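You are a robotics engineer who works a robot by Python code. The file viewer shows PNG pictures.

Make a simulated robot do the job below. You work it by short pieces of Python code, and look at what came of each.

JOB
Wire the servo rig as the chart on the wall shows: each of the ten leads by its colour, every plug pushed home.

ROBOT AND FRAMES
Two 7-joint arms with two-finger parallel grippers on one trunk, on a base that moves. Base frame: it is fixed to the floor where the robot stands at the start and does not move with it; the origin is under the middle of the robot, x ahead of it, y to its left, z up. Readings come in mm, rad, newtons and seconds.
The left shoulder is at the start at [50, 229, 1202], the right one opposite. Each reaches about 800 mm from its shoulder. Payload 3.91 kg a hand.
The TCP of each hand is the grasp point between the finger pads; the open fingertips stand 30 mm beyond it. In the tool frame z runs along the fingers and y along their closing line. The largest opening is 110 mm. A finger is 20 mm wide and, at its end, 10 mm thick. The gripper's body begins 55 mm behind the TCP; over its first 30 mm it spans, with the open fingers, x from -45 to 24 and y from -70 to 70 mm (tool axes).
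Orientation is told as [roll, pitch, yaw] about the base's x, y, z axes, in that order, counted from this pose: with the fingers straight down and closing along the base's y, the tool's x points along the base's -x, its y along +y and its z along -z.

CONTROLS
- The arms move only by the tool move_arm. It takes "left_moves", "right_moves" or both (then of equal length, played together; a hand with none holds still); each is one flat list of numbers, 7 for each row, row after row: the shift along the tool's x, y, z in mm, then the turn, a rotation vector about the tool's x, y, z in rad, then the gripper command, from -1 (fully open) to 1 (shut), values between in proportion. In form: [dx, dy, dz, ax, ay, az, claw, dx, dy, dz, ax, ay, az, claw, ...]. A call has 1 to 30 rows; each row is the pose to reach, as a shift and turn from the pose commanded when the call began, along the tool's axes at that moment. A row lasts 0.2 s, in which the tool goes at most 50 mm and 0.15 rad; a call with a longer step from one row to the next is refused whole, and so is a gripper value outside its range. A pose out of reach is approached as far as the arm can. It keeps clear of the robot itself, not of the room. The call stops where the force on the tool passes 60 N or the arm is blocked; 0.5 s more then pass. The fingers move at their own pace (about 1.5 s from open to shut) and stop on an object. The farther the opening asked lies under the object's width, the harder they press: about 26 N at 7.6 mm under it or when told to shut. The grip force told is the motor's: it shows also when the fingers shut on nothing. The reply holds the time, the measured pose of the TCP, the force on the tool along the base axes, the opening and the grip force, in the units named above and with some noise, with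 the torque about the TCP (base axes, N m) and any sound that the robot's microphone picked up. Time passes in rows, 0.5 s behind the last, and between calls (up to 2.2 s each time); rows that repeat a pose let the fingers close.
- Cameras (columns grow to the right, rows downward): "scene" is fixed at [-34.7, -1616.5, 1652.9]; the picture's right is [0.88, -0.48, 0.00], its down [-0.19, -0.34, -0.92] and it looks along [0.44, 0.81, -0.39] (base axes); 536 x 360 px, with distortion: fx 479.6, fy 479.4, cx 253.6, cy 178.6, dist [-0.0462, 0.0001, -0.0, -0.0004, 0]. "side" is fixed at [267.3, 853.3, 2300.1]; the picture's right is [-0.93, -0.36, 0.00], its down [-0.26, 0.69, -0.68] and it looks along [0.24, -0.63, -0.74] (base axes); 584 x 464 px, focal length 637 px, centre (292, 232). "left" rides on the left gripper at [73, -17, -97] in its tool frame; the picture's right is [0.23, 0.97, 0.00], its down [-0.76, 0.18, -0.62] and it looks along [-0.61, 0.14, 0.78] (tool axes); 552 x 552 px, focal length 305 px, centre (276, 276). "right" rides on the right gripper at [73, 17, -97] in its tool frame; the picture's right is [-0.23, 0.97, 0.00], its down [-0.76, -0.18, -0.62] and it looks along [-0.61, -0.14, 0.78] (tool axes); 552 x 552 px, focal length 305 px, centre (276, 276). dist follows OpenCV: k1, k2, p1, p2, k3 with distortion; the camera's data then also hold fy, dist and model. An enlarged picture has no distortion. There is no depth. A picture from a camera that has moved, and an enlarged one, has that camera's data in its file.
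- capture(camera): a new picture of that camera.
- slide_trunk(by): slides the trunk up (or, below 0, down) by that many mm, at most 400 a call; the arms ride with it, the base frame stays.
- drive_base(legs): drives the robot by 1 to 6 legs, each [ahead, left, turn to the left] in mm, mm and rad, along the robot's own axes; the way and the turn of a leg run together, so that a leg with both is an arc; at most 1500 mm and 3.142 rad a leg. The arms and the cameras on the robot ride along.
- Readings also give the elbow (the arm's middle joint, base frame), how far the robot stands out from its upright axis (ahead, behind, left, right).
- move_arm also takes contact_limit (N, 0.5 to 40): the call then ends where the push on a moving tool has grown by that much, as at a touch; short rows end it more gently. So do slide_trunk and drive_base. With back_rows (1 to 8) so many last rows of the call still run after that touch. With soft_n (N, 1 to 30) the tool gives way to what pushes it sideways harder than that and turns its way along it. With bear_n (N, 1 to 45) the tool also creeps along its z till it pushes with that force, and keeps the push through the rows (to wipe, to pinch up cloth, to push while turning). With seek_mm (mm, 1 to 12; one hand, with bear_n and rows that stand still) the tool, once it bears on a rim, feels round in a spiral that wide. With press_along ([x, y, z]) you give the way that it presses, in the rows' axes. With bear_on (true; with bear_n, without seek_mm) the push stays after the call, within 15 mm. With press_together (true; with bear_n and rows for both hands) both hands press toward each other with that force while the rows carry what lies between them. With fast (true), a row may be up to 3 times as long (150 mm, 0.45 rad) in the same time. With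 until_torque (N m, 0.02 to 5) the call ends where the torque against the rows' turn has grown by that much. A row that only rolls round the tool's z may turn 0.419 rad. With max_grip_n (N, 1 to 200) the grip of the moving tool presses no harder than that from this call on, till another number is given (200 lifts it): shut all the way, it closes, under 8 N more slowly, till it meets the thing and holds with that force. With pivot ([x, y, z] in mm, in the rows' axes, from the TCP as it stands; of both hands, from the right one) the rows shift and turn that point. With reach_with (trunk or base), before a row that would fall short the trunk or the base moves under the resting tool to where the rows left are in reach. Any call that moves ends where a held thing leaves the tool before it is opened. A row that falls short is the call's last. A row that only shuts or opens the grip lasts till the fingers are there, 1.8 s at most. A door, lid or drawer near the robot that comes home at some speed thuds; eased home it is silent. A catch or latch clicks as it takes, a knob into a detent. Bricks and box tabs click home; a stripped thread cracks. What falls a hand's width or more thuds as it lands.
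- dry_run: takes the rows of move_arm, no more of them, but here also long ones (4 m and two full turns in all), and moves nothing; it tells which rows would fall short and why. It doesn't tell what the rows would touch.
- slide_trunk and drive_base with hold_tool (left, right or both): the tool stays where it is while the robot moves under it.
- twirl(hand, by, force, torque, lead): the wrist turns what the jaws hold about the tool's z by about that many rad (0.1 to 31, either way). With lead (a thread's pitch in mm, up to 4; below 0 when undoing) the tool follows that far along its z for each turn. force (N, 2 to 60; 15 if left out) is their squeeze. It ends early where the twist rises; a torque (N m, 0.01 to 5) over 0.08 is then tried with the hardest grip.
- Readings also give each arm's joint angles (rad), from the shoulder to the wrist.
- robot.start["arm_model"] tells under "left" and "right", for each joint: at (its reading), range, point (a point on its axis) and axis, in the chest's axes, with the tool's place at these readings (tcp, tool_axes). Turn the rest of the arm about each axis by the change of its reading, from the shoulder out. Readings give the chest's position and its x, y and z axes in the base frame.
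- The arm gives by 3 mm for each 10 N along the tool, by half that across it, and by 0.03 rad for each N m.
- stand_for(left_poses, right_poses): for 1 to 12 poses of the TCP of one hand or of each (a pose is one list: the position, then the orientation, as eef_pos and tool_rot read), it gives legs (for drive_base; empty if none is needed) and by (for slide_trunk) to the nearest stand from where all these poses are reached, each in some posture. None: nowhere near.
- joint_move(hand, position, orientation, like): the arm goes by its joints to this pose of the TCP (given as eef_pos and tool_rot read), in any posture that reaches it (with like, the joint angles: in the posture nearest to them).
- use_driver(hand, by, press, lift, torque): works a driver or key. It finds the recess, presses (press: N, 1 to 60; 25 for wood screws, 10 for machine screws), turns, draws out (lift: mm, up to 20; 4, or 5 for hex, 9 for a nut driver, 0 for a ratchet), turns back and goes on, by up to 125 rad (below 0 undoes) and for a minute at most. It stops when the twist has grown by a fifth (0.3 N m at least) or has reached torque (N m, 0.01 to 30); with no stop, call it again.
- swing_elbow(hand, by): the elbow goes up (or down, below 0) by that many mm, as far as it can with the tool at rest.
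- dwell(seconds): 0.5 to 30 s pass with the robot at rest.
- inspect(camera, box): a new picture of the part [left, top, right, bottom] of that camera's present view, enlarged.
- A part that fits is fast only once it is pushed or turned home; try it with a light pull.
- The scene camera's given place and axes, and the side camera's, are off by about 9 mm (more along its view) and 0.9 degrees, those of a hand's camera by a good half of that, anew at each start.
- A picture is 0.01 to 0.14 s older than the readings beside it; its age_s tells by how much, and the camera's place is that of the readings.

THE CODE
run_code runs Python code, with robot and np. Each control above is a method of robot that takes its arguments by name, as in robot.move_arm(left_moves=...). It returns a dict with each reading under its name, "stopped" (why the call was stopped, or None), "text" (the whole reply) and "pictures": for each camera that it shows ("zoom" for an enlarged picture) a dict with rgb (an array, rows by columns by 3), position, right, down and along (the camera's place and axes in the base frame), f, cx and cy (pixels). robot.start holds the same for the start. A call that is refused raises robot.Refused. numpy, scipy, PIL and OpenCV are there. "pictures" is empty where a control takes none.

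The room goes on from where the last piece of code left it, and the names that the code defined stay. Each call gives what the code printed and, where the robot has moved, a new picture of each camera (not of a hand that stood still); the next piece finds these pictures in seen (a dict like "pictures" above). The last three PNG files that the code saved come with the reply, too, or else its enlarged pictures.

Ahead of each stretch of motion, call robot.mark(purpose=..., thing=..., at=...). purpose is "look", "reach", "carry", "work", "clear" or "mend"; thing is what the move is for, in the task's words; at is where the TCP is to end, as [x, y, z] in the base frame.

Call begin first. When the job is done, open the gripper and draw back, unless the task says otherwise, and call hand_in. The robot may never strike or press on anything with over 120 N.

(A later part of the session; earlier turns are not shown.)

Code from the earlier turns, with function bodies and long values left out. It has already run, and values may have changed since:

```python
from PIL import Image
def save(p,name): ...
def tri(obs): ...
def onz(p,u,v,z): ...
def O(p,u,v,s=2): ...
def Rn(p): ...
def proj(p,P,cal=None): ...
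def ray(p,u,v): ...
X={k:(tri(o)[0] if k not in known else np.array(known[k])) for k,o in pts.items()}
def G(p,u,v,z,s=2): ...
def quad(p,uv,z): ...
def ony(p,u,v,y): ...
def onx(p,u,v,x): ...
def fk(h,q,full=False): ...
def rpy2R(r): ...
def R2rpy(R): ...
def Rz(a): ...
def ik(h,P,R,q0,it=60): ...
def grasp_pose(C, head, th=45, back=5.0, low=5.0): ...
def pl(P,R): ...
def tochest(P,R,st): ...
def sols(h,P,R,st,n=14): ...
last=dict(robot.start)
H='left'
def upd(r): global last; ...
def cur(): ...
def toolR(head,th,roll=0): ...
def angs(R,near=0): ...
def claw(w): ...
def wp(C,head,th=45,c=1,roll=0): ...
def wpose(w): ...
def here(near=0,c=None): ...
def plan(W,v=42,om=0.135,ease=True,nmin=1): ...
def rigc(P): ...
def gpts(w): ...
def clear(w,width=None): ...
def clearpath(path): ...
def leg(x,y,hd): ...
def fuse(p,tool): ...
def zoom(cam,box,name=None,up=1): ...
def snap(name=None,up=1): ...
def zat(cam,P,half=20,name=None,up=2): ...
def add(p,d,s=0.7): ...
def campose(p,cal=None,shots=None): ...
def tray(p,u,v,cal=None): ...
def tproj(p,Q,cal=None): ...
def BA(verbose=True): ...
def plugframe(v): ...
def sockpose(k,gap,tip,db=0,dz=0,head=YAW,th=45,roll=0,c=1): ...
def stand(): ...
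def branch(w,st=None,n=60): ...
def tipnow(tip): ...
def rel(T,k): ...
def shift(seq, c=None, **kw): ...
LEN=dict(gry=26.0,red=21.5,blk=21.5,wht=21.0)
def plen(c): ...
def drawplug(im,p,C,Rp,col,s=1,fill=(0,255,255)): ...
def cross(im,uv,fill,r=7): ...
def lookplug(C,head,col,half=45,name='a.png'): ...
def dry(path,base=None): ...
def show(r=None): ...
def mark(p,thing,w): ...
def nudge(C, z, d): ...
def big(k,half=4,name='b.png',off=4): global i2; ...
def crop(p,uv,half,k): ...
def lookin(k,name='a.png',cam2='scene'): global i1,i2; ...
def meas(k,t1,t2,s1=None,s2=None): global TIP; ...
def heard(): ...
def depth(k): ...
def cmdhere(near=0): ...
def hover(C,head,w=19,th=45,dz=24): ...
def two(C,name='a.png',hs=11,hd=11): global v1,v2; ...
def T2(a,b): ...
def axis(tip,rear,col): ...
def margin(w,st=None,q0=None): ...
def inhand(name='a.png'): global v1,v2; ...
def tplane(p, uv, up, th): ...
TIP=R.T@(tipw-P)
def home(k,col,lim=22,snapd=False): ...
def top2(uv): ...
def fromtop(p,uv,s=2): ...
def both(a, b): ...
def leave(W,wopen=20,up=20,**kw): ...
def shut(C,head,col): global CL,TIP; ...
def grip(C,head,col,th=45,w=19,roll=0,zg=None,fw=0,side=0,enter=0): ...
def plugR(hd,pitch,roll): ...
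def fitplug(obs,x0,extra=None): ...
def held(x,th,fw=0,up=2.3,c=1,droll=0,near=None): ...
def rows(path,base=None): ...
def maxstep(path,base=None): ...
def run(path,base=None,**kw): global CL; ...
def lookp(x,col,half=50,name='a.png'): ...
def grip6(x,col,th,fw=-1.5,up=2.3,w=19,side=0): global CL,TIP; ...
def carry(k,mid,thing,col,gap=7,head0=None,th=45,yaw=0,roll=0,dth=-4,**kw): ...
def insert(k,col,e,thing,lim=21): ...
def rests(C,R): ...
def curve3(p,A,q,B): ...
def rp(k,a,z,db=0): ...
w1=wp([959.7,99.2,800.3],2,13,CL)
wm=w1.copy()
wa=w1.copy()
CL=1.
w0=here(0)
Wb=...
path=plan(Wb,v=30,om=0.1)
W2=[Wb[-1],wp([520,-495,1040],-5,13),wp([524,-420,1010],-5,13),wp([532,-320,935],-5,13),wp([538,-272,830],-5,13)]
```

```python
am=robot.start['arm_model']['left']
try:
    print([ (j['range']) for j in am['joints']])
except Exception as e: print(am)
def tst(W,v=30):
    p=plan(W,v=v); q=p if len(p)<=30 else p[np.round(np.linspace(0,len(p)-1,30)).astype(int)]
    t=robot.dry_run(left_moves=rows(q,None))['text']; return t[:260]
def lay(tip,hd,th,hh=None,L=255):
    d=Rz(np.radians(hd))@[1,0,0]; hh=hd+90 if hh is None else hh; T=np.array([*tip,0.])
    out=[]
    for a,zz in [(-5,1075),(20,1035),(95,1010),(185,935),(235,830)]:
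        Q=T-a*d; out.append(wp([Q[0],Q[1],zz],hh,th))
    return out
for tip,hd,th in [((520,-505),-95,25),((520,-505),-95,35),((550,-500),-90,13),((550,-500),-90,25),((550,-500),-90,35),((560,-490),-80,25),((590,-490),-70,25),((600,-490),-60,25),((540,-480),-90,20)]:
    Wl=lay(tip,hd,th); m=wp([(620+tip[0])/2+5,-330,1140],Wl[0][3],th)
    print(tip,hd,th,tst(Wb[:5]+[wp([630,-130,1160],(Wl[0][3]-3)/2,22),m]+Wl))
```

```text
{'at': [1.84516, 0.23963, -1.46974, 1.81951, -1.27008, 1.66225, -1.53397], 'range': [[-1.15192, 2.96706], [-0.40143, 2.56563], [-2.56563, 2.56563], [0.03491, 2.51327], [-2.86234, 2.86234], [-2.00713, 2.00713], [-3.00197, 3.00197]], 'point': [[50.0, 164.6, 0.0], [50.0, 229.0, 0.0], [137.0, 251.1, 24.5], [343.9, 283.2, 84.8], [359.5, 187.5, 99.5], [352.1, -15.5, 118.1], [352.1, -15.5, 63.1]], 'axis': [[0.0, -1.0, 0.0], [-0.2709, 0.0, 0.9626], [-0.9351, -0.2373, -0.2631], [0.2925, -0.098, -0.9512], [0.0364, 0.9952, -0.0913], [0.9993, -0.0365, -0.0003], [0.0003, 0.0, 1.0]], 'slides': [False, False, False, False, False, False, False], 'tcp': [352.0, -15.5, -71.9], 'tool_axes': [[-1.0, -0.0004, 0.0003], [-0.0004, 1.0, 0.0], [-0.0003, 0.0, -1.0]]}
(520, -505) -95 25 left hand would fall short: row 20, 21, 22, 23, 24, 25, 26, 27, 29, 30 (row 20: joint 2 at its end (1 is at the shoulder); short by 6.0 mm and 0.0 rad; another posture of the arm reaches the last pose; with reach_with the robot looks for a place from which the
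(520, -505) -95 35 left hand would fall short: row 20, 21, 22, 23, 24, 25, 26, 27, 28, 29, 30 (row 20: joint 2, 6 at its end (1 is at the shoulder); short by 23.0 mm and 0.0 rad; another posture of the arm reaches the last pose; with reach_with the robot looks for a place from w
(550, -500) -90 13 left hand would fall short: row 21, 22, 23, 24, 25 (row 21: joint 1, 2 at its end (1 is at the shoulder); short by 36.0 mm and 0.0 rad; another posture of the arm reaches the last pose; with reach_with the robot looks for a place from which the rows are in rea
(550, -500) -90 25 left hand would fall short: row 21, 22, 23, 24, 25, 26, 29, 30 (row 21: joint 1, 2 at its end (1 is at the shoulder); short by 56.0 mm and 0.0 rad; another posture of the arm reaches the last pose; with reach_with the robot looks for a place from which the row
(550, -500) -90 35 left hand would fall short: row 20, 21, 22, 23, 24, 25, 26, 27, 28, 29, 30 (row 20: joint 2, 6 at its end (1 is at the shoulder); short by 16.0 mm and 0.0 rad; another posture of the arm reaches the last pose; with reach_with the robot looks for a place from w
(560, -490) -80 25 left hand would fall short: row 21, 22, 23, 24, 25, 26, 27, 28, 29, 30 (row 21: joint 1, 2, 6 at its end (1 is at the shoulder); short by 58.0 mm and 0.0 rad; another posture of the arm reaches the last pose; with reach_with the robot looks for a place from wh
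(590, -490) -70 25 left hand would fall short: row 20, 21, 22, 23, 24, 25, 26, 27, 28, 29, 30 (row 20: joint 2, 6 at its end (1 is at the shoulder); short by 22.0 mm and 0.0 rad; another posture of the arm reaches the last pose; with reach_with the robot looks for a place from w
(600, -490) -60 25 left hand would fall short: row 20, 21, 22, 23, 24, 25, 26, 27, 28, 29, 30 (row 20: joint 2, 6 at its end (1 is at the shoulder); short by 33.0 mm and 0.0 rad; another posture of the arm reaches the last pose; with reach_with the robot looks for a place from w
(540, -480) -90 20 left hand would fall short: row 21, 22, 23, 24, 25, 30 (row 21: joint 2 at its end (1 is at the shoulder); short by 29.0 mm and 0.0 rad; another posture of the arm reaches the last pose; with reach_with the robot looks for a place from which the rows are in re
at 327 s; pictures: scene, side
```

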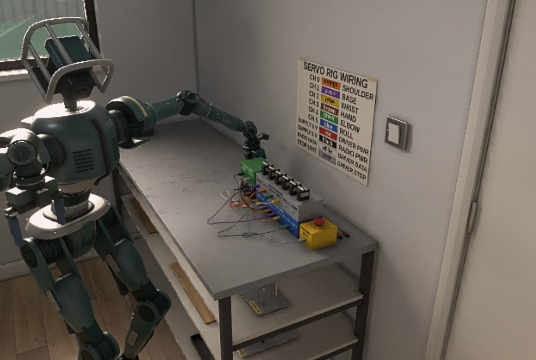

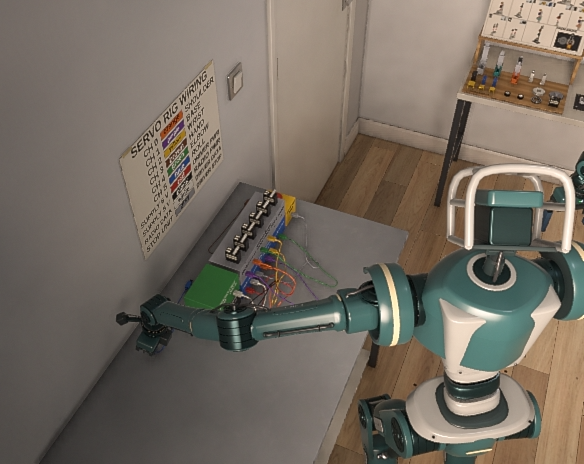

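```python
print(last['robot x, y, heading'])
def equiv(w,stand,dz=0):
    x0,y0,h0=last['robot x, y, heading']; dh=np.degrees(h0)-stand[2]; w=np.array(w,float)
    w[:3]=np.array([x0,y0,0])+Rz(np.radians(dh))@(w[:3]-[stand[0],stand[1],dz]); w[3]+=dh; return w
def tst2(W,names=None):
    t=robot.dry_run(left_moves=rows(np.array(W),None))['text']; return t[:230]
TIP0=TIP.copy()
K={k:k for k in X}; print(list(X.keys()))
pre=[wp([952,85,1040],0,15),wp([900,75,1130],0,17),wp([740,30,1160],-3,18),wp([625,-110,1160],5,13)]
for stand in [(172,-380,-75),(172,-380,-70),(172,-400,-65),(172,-350,-75)]:
    Wl=[wp([600,-535,1075],-5,10),wp([602,-510,1035],-5,5),wp([608,-435,1010],-5,-3),wp([616,-345,935],-5,-3),wp([620,-295,830],-5,5),wp([620,-310,880],-20,10),
        wp([615,-450,880],-70,30),wp([612,-515,807],-95,45),wp([625,-505,850],-85,40),wp([690,-465,860],-45,33),sockpose('CH5',7,TIP0,th=45) if 'CH5' in X else None]
    print(stand,tst2(pre+[equiv(w,stand) for w in Wl]))
```

```text
[169.3, -70.0, -1.048]
['yel1', 'yel2', 'blk1', 'blk2', 'org1', 'org2', 'red1', 'red2', 'grn1', 'grn2', 'wht1', 'wht2', 'gry1', 'gry2', 'pur1', 'pur2', 'radioFLt', 'radioFRt', 'bankFLt', 'bankFRt', 'bankBRt', 'stopFRt', 'supFLb', 'drvFLb', 'tabBR', 'tabFR', 'stopFLt', 'stopFLb', 'stopBRt', 'RPWR', 'RDATA', '5V', '6V', 'DPWR', 'DDATA', 'DSTOP', 'CH0', 'CH1', 'CH2', 'CH3', 'CH4', 'CH5', 'OUT', 'BASE', 'SHOULDER', 'ELBOW', 'WRIST', 'ROLL', 'HAND', 'rf1', 'rf2']
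(172, -380, -75) left hand would fall short: row 8, 9, 10, 11, 12, 13, 14, 15 (row 8: joint 4 at its end (1 is at the shoulder); short by 60.0 mm and 0.0 rad; another posture of the arm reaches the last pose; with reach_with the robot looks for a 
(172, -380, -70) left hand would fall short: row 9, 10, 11, 12, 15 (row 9: joint 4 at its end (1 is at the shoulder); short by 106.0 mm and 0.122 rad; another posture of the arm reaches the last pose; with reach_with the robot looks for a place fr
(172, -400, -65) left hand would fall short: row 10, 11, 12, 15 (row 10: joint 4 at its end (1 is at the shoulder); short by 36.0 mm and 0.192 rad; another posture of the arm reaches the last pose; with reach_with the robot looks for a place from 
(172, -350, -75) left hand would fall short: row 8, 9, 10, 11, 12, 13, 14, 15 (row 8: joint 4 at its end (1 is at the shoulder); short by 28.0 mm and 0.0 rad; another posture of the arm reaches the last pose; with reach_with the robot looks for a
at 327 s; pictures: scene, side
```

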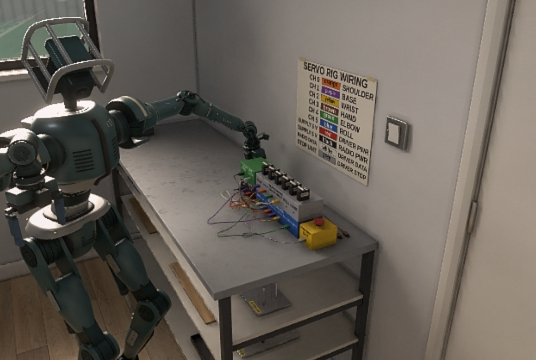

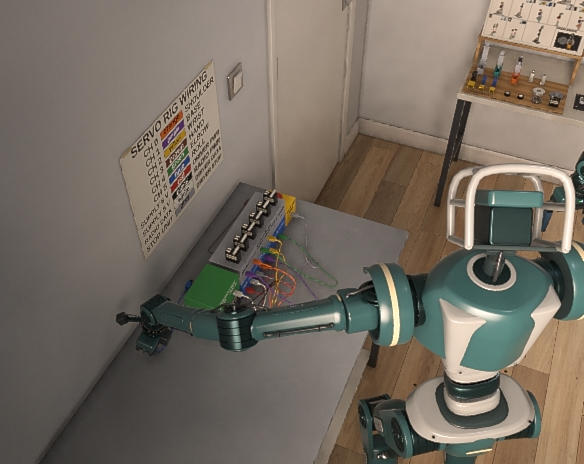

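```python
S0=(169.3,-70,np.degrees(-1.048))
def seqB(zc,tipy=-505,x=520,th=13,hh=-5):
    return [wp([952,85,1000],0,15),wp([930,80,1075],0,17),wp([760,50,zc],-3,17),wp([630,-90,zc],hh,th),wp([570,-230,zc],hh,th),wp([x+15,-400,min(zc,1100)],hh,th),wp([x,tipy,1075],hh,th),wp([x,tipy+15,1040],hh,th),wp([x+4,tipy+85,1010],hh,th),wp([x+12,tipy+185,935],hh,th),wp([x+18,tipy+233,830],hh,th),
     wp([x+18,tipy+200,880],-30,20),wp([x+15,tipy+50,860],-80,35),wp([x+14,tipy+5,807],-95,45),wp([x+30,tipy+10,850],-85,40),wp([660,-465,860],-45,33),sockpose('CH5',7,TIP0,th=45)]
for stand,dz in [(S0,0),(S0,60),(S0,110),((172,-170,-60),0),((172,-170,-60),60)]:
  for zc in (1095,1140):
    print(stand,dz,zc,tst2([equiv(w,stand,dz) if i>1 else w for i,w in enumerate(seqB(zc))])[:150])
```

```text
(169.3, -70, np.float64(-60.04597692971028)) 0 1095 left hand would fall short: row 6, 7, 8, 9, 10, 13, 14, 15, 16, 17 (row 6: joint 1, 2 at its end (1 is at the shoulder); short by 8.0 mm and 0.0 rad; 
(169.3, -70, np.float64(-60.04597692971028)) 0 1140 left hand would fall short: row 6, 7, 8, 9, 10, 13, 14, 15, 16, 17 (row 6: joint 2 at its end (1 is at the shoulder); short by 10.0 mm and 0.0 rad; an
(169.3, -70, np.float64(-60.04597692971028)) 60 1095 every row is in reach
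(169.3, -70, np.float64(-60.04597692971028)) 60 1140 left hand would fall short: row 6, 7, 8, 9, 10, 11, 12, 13, 14, 15, 16, 17 (row 6: joint 1, 2 at its end (1 is at the shoulder); short by 4.0 mm and 0
(169.3, -70, np.float64(-60.04597692971028)) 110 1095 left hand would fall short: row 4, 5 (row 4: joint 4 at its end (1 is at the shoulder); short by 33.0 mm and 0.017 rad; another posture of the arm rea
(169.3, -70, np.float64(-60.04597692971028)) 110 1140 every row is in reach
(172, -170, -60) 0 1095 left hand would fall short: row 7, 8, 12, 13, 14, 15, 17 (row 7: joint 1, 2 at its end (1 is at the shoulder); short by 21.0 mm and 0.0 rad; another p
(172, -170, -60) 0 1140 left hand would fall short: row 7, 8, 12, 13, 14, 15, 17 (row 7: joint 1, 2 at its end (1 is at the shoulder); short by 21.0 mm and 0.0 rad; another p
(172, -170, -60) 60 1095 left hand would fall short: row 4, 5, 6, 7, 8, 9, 10, 11, 12, 13, 14, 15 (row 4: joint 4 at its end (1 is at the shoulder); short by 23.0 mm and 0.0 r
(172, -170, -60) 60 1140 left hand would fall short: row 5, 6, 7, 8, 11, 12, 13, 14, 15, 16, 17 (row 5: joint 4 at its end (1 is at the shoulder); short by 124.0 mm and 0.0 ra
at 327 s; pictures: scene, side
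```

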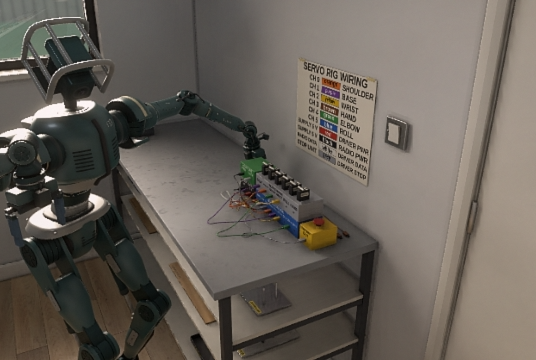

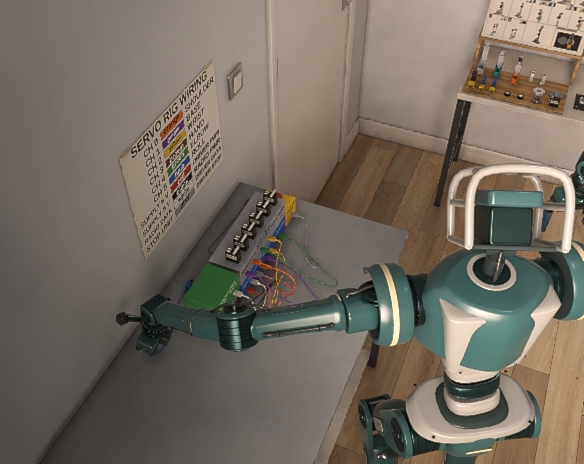

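```python
def seqB2(zc,x=520,tipy=-505):
    s=seqB(zc,tipy,x); return s+[wp([700,-450,860],-20,35),wp([x+20,tipy+20,850],-85,38),wp([x-15,tipy+5,807],-95,45),wp([x+10,tipy+15,850],-85,40),wp([660,-440,900],-45,33),sockpose('ROLL',7,TIP0,th=45)]
ok={}
for dz,zc in [(90,1125),(100,1130),(110,1135),(100,1140)]:
    W=[equiv(w,S0,dz) for w in seqB2(zc)]; W[0]=wp([952,85,950],0,15)
    ok[dz,zc]=tst2(W); print(dz,zc,ok[dz,zc][:150])
```

```text
90 1125 every row is in reach
100 1130 every row is in reach
110 1135 every row is in reach
100 1140 every row is in reach
at 327 s; pictures: scene, side
```

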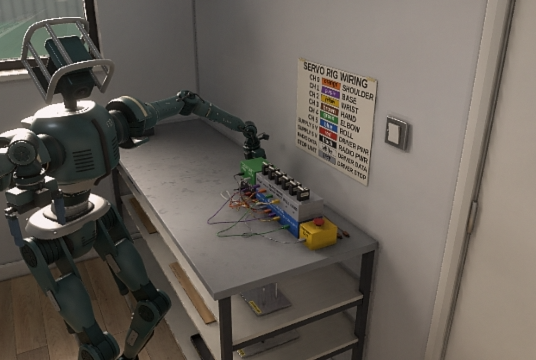

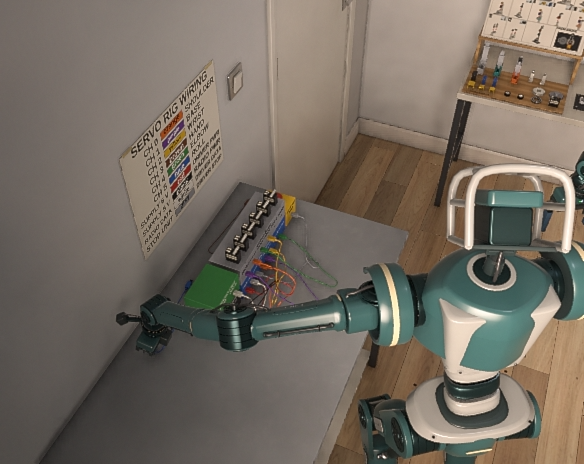

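```python
mark('carry','blue lead',wp([538,-272,830],-5,13))
r=upd(robot.slide_trunk(by=95)); show(); print(r['stopped'])
p=snap(); Image.fromarray(p['rgb']).resize((828,828),Image.LANCZOS).save('a.png')
z=zat('side',np.array([960,0,830]),60,'b.png',1.3)
```

```text
t 328.4 | pt [961.7  98.2 896.6] ang [ 2.1 13.  -0.4] F [-0.3, -0.6, 0.2] w 1.1 q [1.35, 1.65, -1.98, 1.01, -1.28, 0.84, 0.4] elb [655.0, 160.0, 1250.0]
None
at 328 s; pictures: scene, right, left, side, a.png, b.png
```

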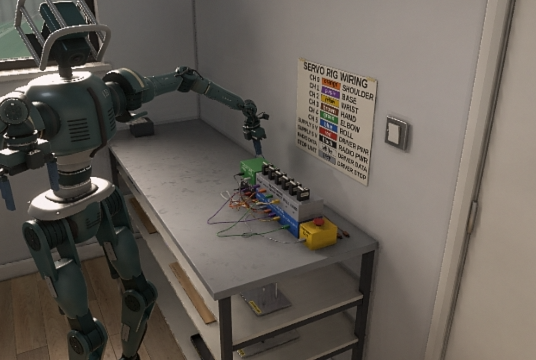

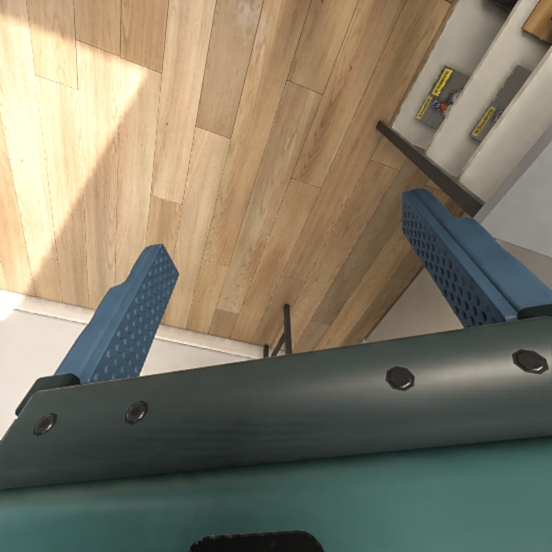

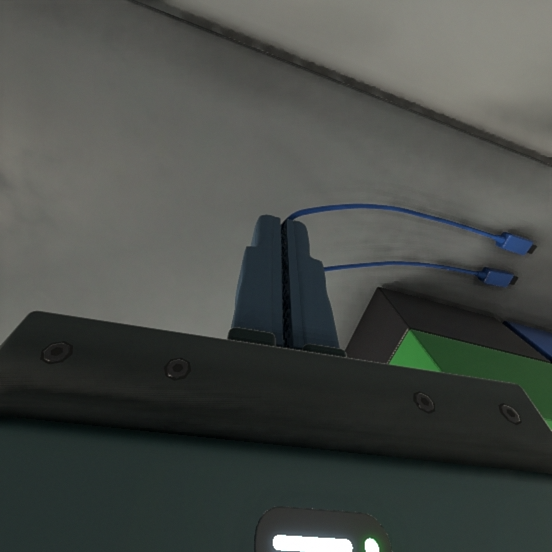

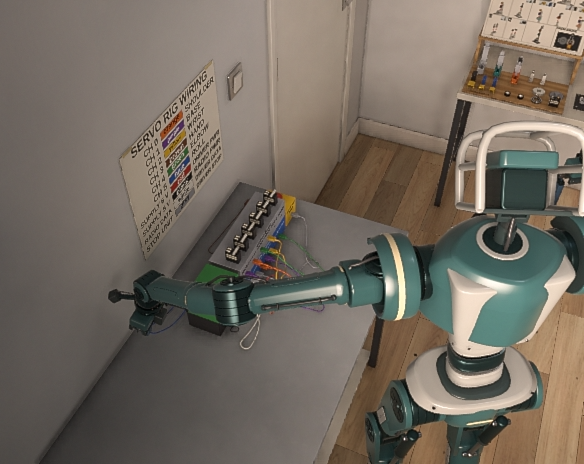

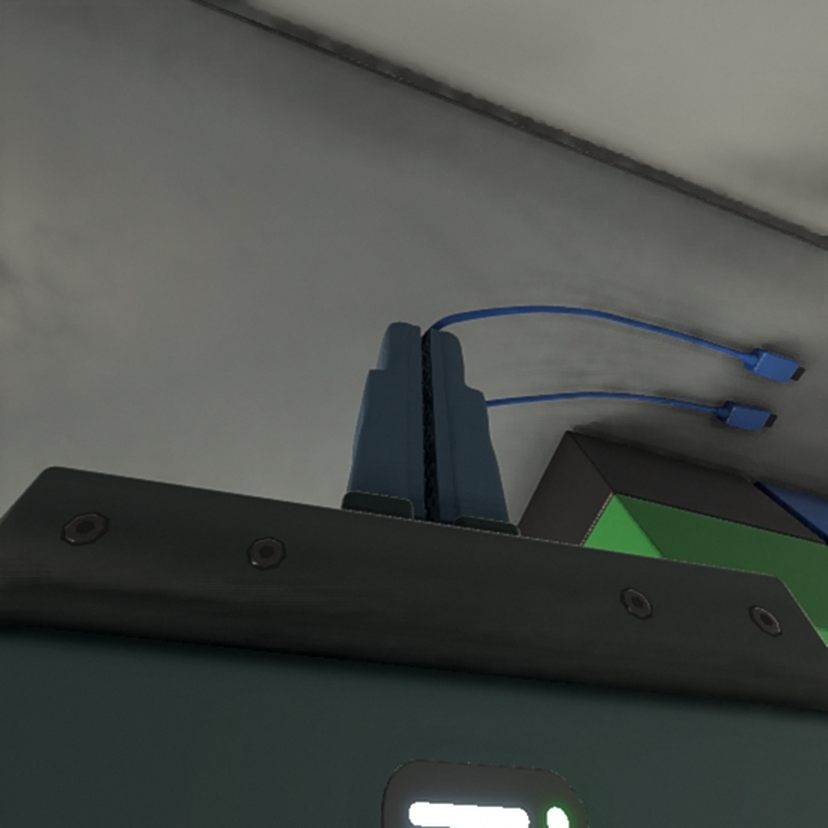

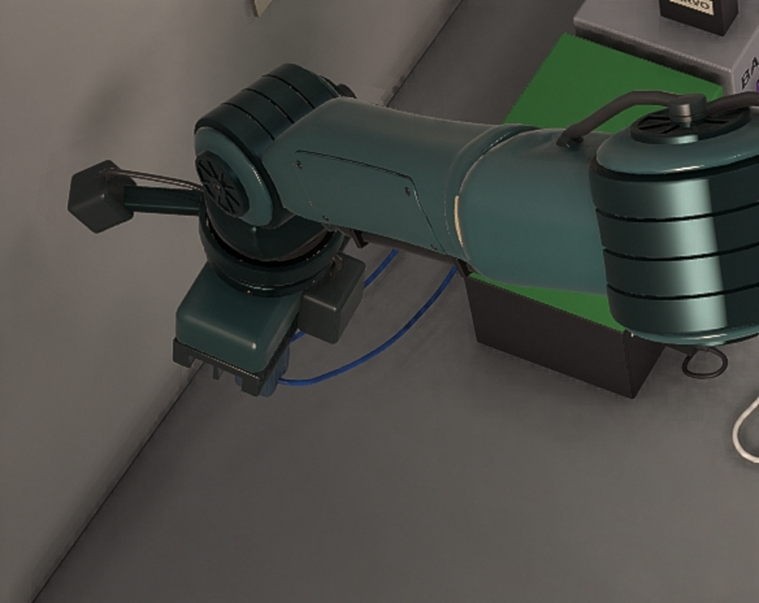

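```python
print(X['supFLb'],X['radioFLt'])
w0=here(0)
path=plan([w0,wp([957,97,1000],1,14),wp([948,95,1080],0,15),wp([915,92,1125],0,16)],v=20,om=0.1)
if dry(path): run(path)
p=snap(); Image.fromarray(p['rgb']).resize((828,828),Image.LANCZOS).save('a.png')
zs=zat('scene',np.array([915,80,990]),45,'b.png',1.3); zd=zat('side',np.array([915,80,920]),60,'c.png',1.3)
```

```text
[813.1 -11.6 798.9] [812.8 -11.5 927.9]
14 rows {'rig': (78.2, 0), 'servos': (214.2, 0), 'stop': (529.1, 0), 'button': (547.5, 0), 'table': (104.2, 0), 'wall': (17.9, 0)} 
 every row is in reach
t 331.7 | pt [ 916.8   91.6 1126. ] ang [ 0.3 15.8  0.5] F [0.8, 0.0, -0.6] w 1.1 q [1.48, 1.94, -1.27, 1.45, -1.72, 1.56, 0.55] elb [601.0, 226.0, 1274.0]
at 333 s; pictures: scene, left, side, a.png, b.png, c.png
```

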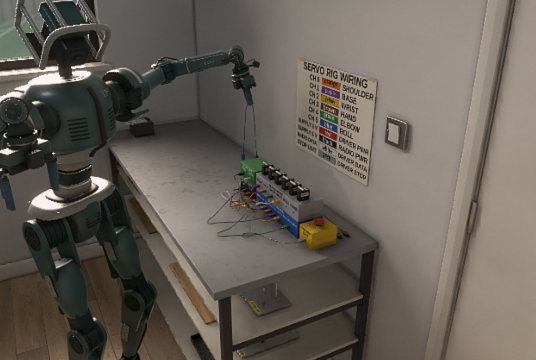

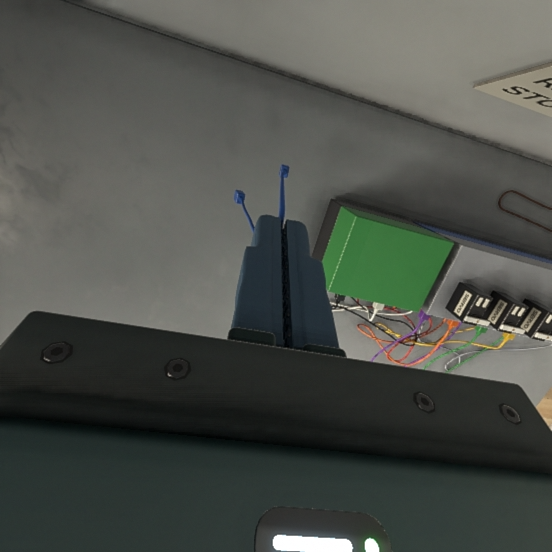

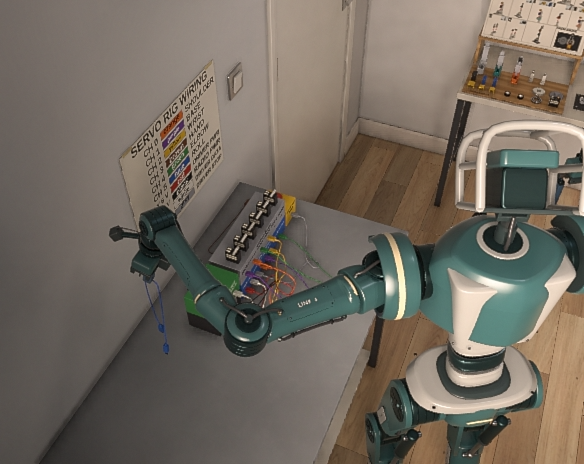

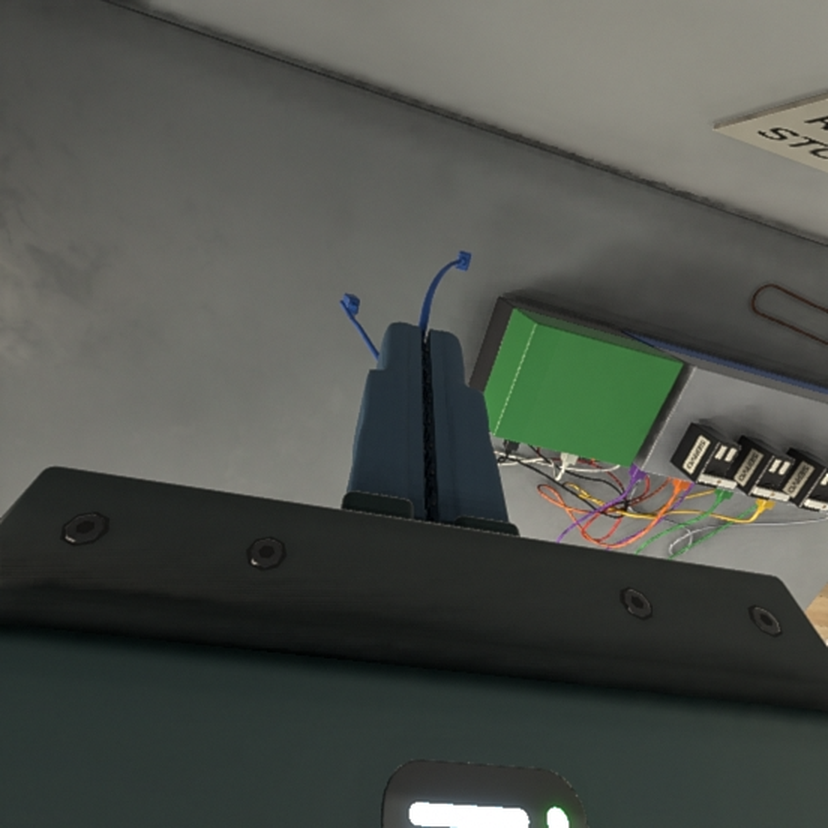

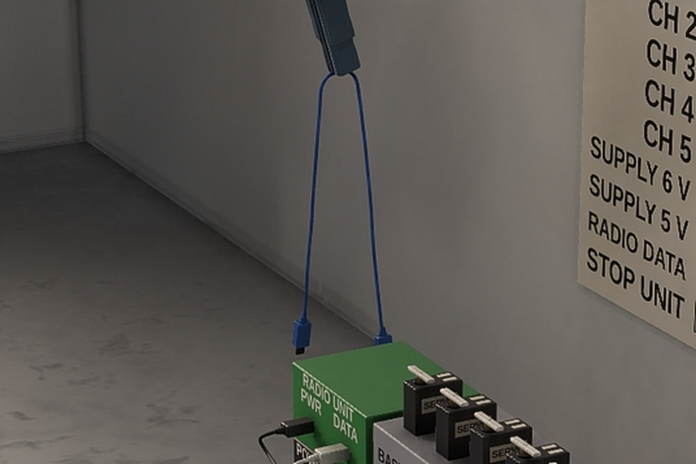

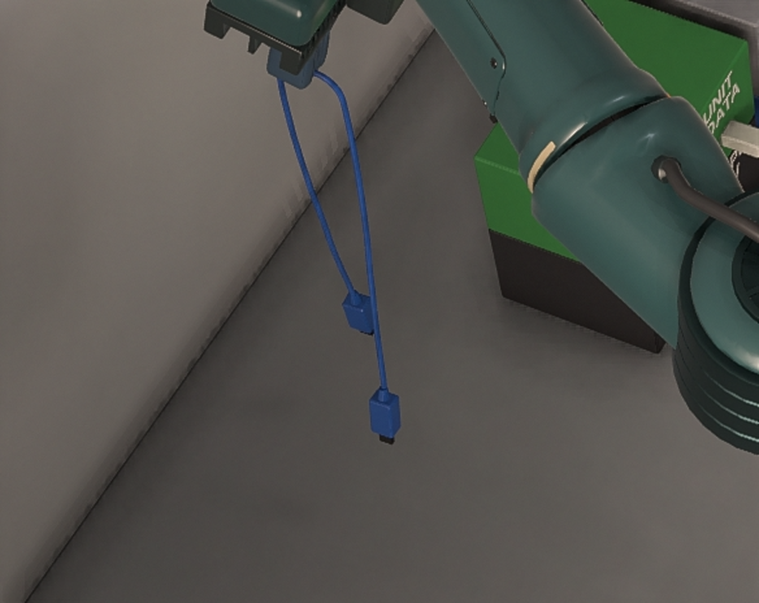

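```python
print(tri([(zs,300/1.3,353/1.3),(zd,387/1.3,442/1.3)]))
print(tri([(zs,302/1.3,332/1.3),(zd,385/1.3,413/1.3)]), tri([(zs,382/1.3,343/1.3),(zd,358/1.3,313/1.3)]))
w0=here(0)
Wc=[w0,wp([770,62,1135],-3,17),wp([635,-80,1135],-5,14),wp([572,-230,1130],-5,13),wp([535,-400,1105],-5,13),wp([522,-500,1085],-5,13)]
path=plan(Wc,v=32,om=0.1); dry(path)
z=zat('side',np.array([640,-300,830]),75,'a.png',1.6); z2=zat('scene',np.array([640,-300,830]),60,'b.png',1.6)
```

```text
(array([893.9, 129.6, 871.6]), [0.2, 0.2])
(array([894. , 125.2, 892.5]), [0.2, 0.2]) (array([940.8,  73. , 889.3]), [2.0, 2.0])
27 rows {'rig': (213.6, 3), 'servos': (244.5, 9), 'stop': (339.0, 26), 'button': (345.5, 26), 'table': (284.9, 26), 'wall': (81.6, 0)} 
 left hand would fall short: row 12, 13 (row 12: joint 4 at its end (1 is at the shoulder); short by 11.0 mm and 0.0 rad; another posture of the arm reaches the last pose; with reach_with the robot looks for a place from which the rows are in reach)
at 334 s; pictures: scene, side, a.png, b.png
```

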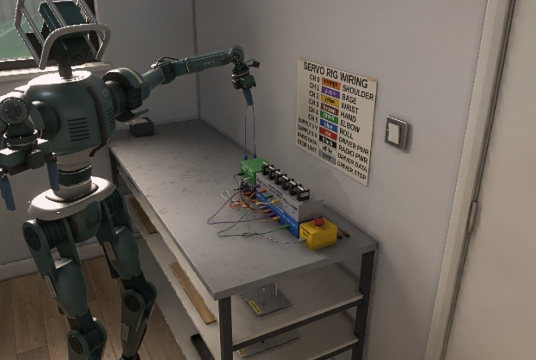

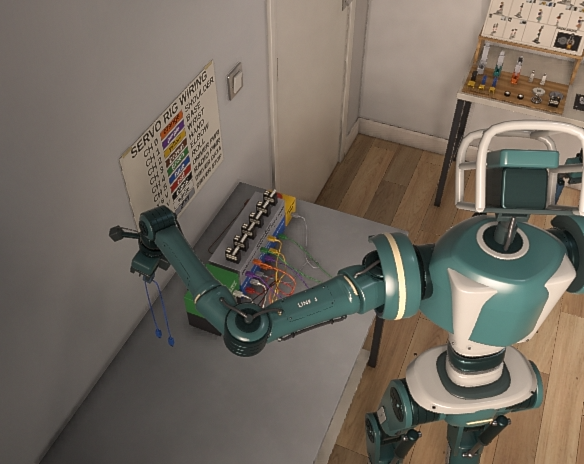

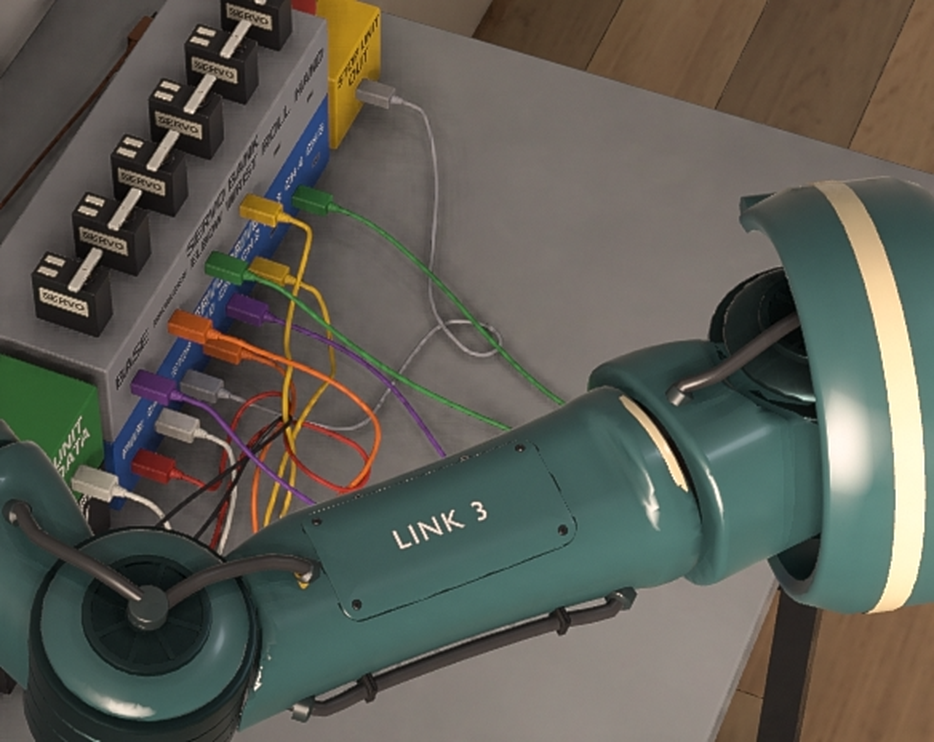

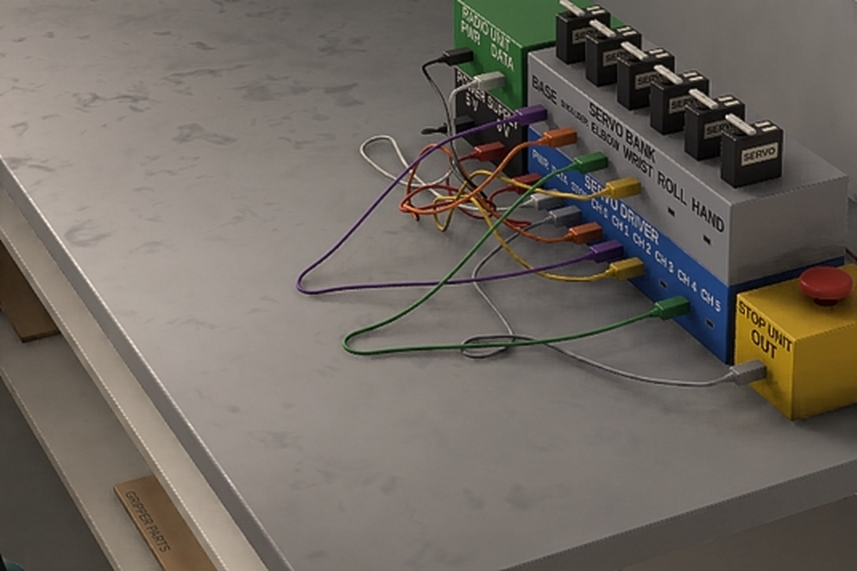

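```python
def plan2(W,n,ramp=5):
    D=plan(W,v=2,om=0.02,ease=False); D=np.vstack([W[0],D])
    c=np.r_[0,np.cumsum(np.maximum(np.linalg.norm(np.diff(D[:,:3],axis=0),axis=1),np.linalg.norm(np.diff(D[:,3:6],axis=0),axis=1)*4))]
    sp=np.convolve(np.ones(n-ramp+1),np.ones(ramp)); s=np.cumsum(sp)/sp.sum()*c[-1]
    return np.array([np.interp(s,c,D[:,j]) for j in range(7)]).T
Wc=[w0,wp([780,55,1145],-3,15),wp([648,-85,1150],-5,11),wp([582,-235,1138],-5,11),wp([538,-400,1108],-5,13),wp([522,-500,1082],-5,13)]
path=plan2(Wc,30); print(np.linalg.norm(np.diff(path[:,:3],axis=0),axis=1).max())
if dry(path):
    mark('carry','blue lead',Wc[-1]); run(path)
zs=zat('scene',np.array([522,-500,900]),50,'a.png',1.3); zd=zat('side',np.array([522,-500,870]),45,'b.png',1.3)
```

```text
30.06163324697695
30 rows {'rig': (214.1, 0), 'servos': (243.7, 11), 'stop': (337.0, 29), 'button': (343.8, 29), 'table': (281.9, 29), 'wall': (74.8, 0)} 
 every row is in reach
t 341.0 | pt [ 517.7 -500.6 1081.9] ang [-5.  13.3 -0.2] F [0.0, 0.6, -0.9] w 0.4 q [1.65, 0.3, -1.57, 1.34, -1.71, 1.7, 1.99] elb [603.0, -226.0, 1282.0]
at 341 s; pictures: scene, left, side, a.png, b.png
```

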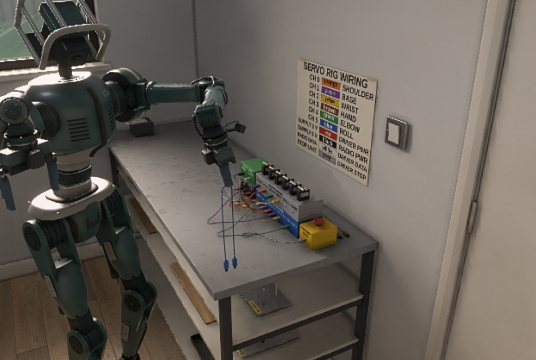

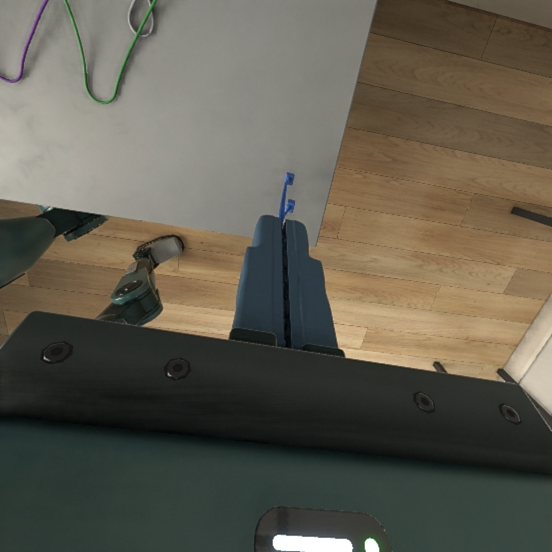

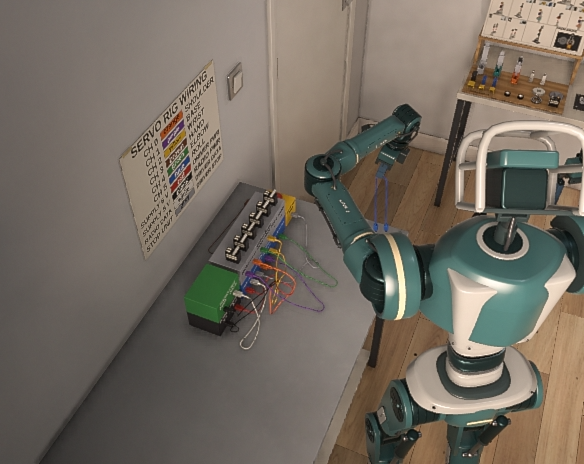

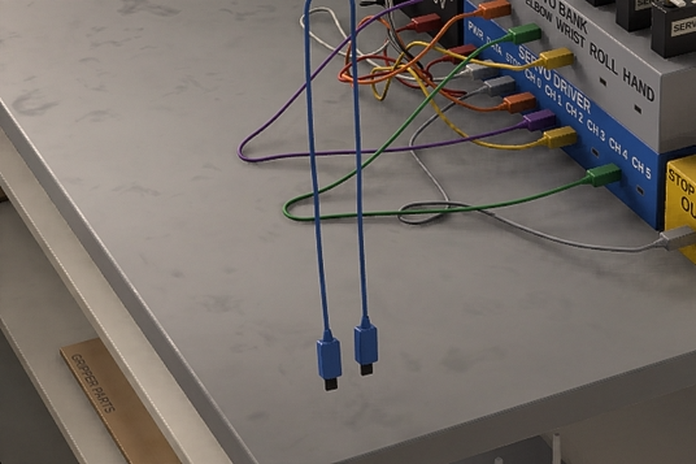

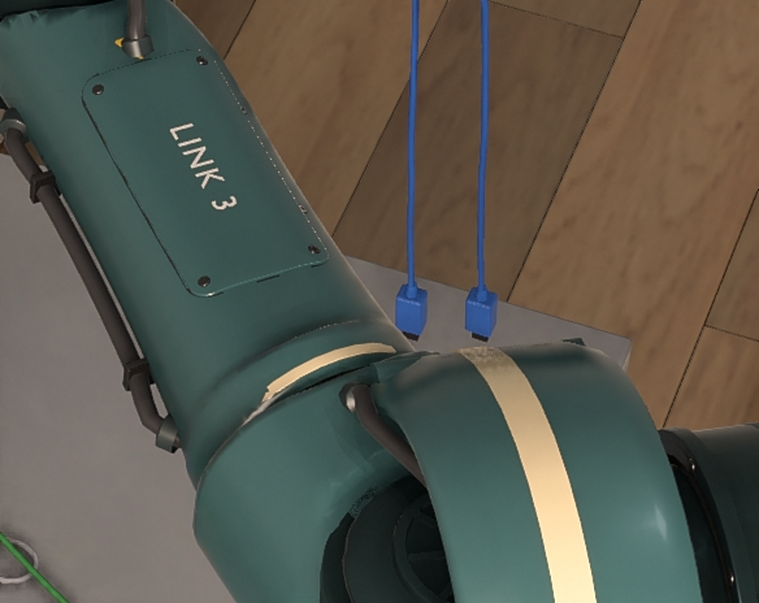

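```python
print(tri([(zs,331/1.3,388/1.3),(zd,481/1.3,340/1.3)]),tri([(zs,367/1.3,375/1.3),(zd,412/1.3,339/1.3)]))
w0=here(0)
Wl=[w0,wp([521,-488,1055],-5,13),wp([525,-445,1028],-5,13),wp([531,-378,982],-5,13),wp([537,-312,912],-5,13),wp([541,-268,816],-5,13)]
path=plan2(Wl,20,4)
if dry(path):
    mark('carry','blue lead',Wl[-1]); run(path)
zs=zat('scene',np.array([522,-470,805]),30,'a.png',1.5); zd=zat('side',np.array([522,-470,805]),45,'b.png',1.3)
```

```text
(array([ 483.6, -544.1,  819.2]), [0.8, 0.8]) (array([ 514.2, -536.9,  814.8]), [0.1, 0.1])
20 rows {'rig': (190.5, 19), 'servos': (204.2, 19), 'stop': (284.0, 10), 'button': (308.3, 8), 'table': (15.9, 19), 'wall': (420.2, 19)} 
 every row is in reach
t 348.0 | pt [ 543.  -266.1  815.5] ang [-5.1 12.8 -0.1] F [0.0, 0.3, -0.1] w 0.4 q [1.18, 0.83, -1.93, 2.0, -2.3, 1.29, 2.37] elb [681.0, -72.0, 1168.0]
at 348 s; pictures: scene, left, side, a.png, b.png
```

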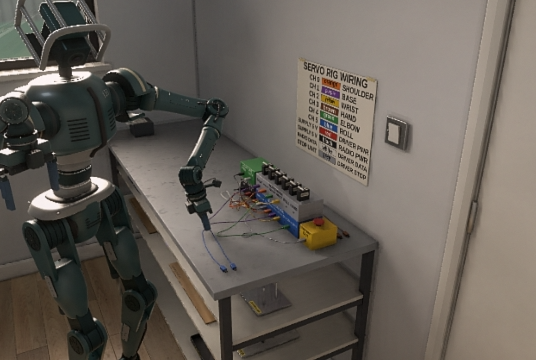

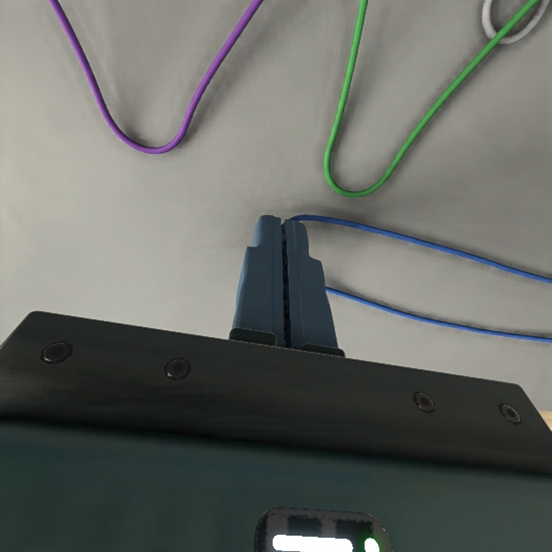

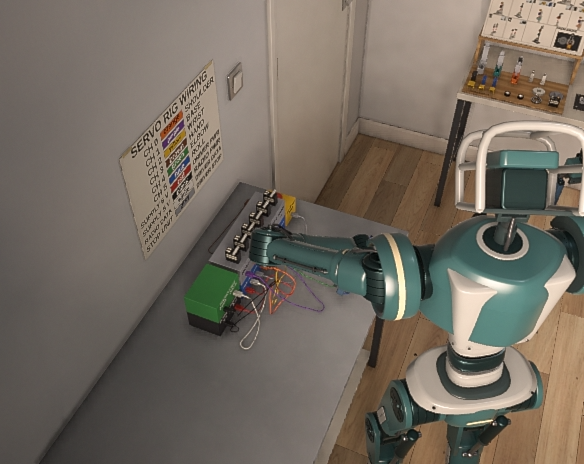

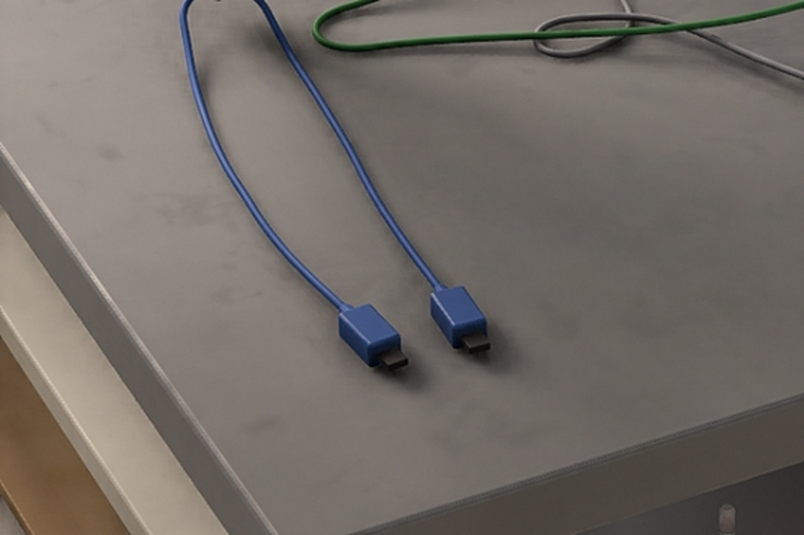

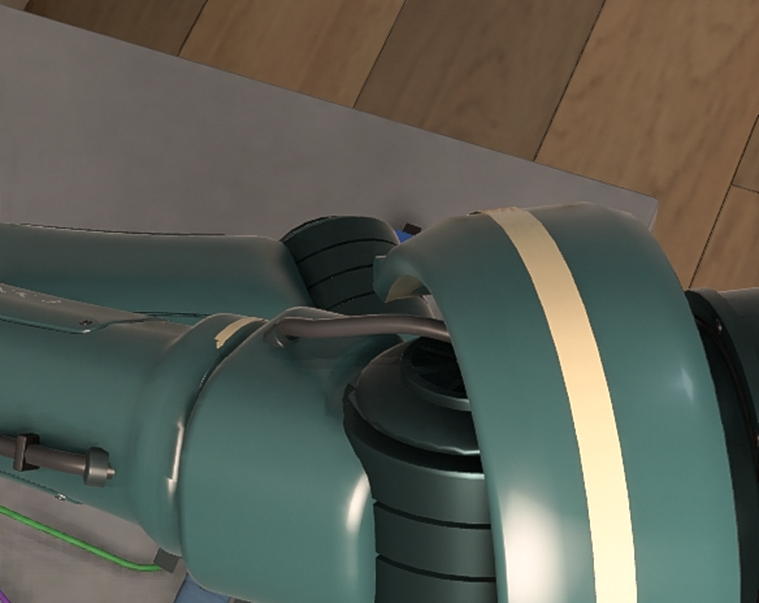

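```python
Cg=G(zs,415,325,808,1.5); print(Cg)
z=zat('scene',Cg,11,'a.png',2)
```

```text
[ 506.9 -506.5  808. ]
at 348 s; pictures: a.png
```

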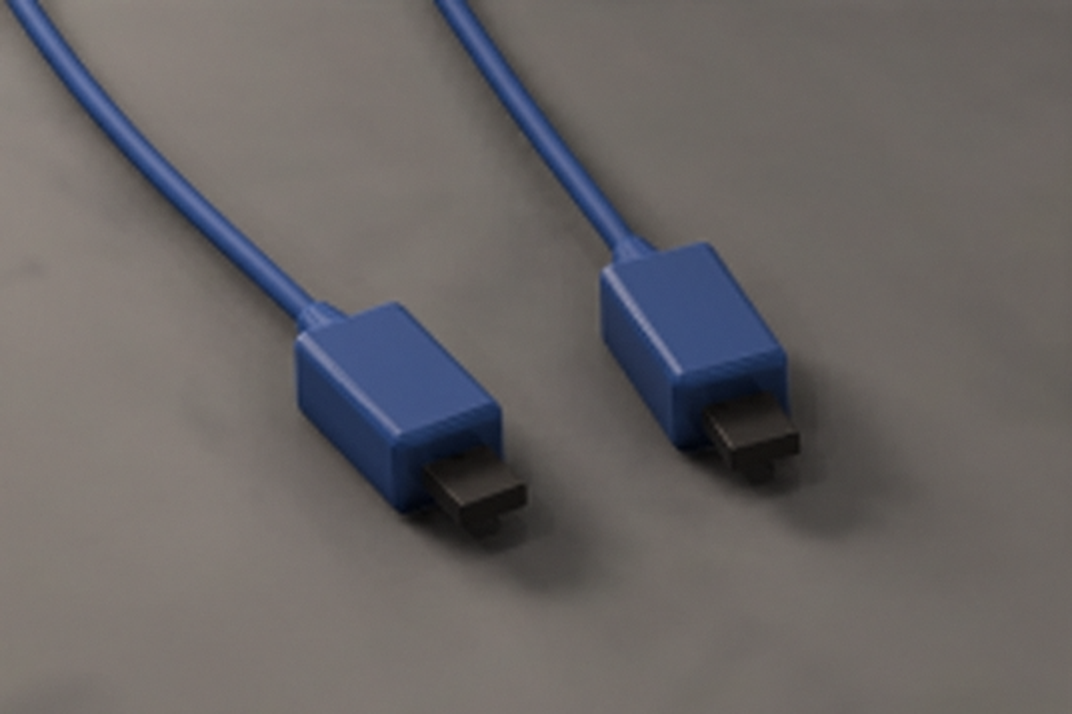

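```python
Cb1,hb1=fromtop(z,[(711,241),(787,351),(677,377),(601,270)],2)
Cb2,hb2=fromtop(z,[(399,302),(502,406),(396,439),(296,337)],2)
ims=[]
for k in ['CH5','ROLL','CH3','HAND']:
    q=zat('scene',X[k],9); c=crop(q,proj(q,X[k]),46,6); ims.append(Image.fromarray(np.clip(c['rgb'].astype(float)*1.8,0,255).astype(np.uint8)))
im=Image.new('RGB',(1104,1104))
for i,a in enumerate(ims): im.paste(a,((i%2)*552,(i//2)*552))
im.save('a.png'); print(LEN)
```

```text
centre [ 524.2 -505.7  803.7] heading -95.9 sides [22.1, 12.2, 21.5, 12.5]
centre [ 492.5 -500.3  803.7] heading -87.7 sides [22.4, 12.1, 21.8, 12.1]
{'gry': 26.0, 'red': 22, 'blk': 22, 'wht': 21.6, 'org': 21.5, 'pur': 21.5, 'yel': 21.5, 'grn': 21.5, 'blu': 21.5, 'brn': 21.5}
at 348 s; pictures: a.png
```

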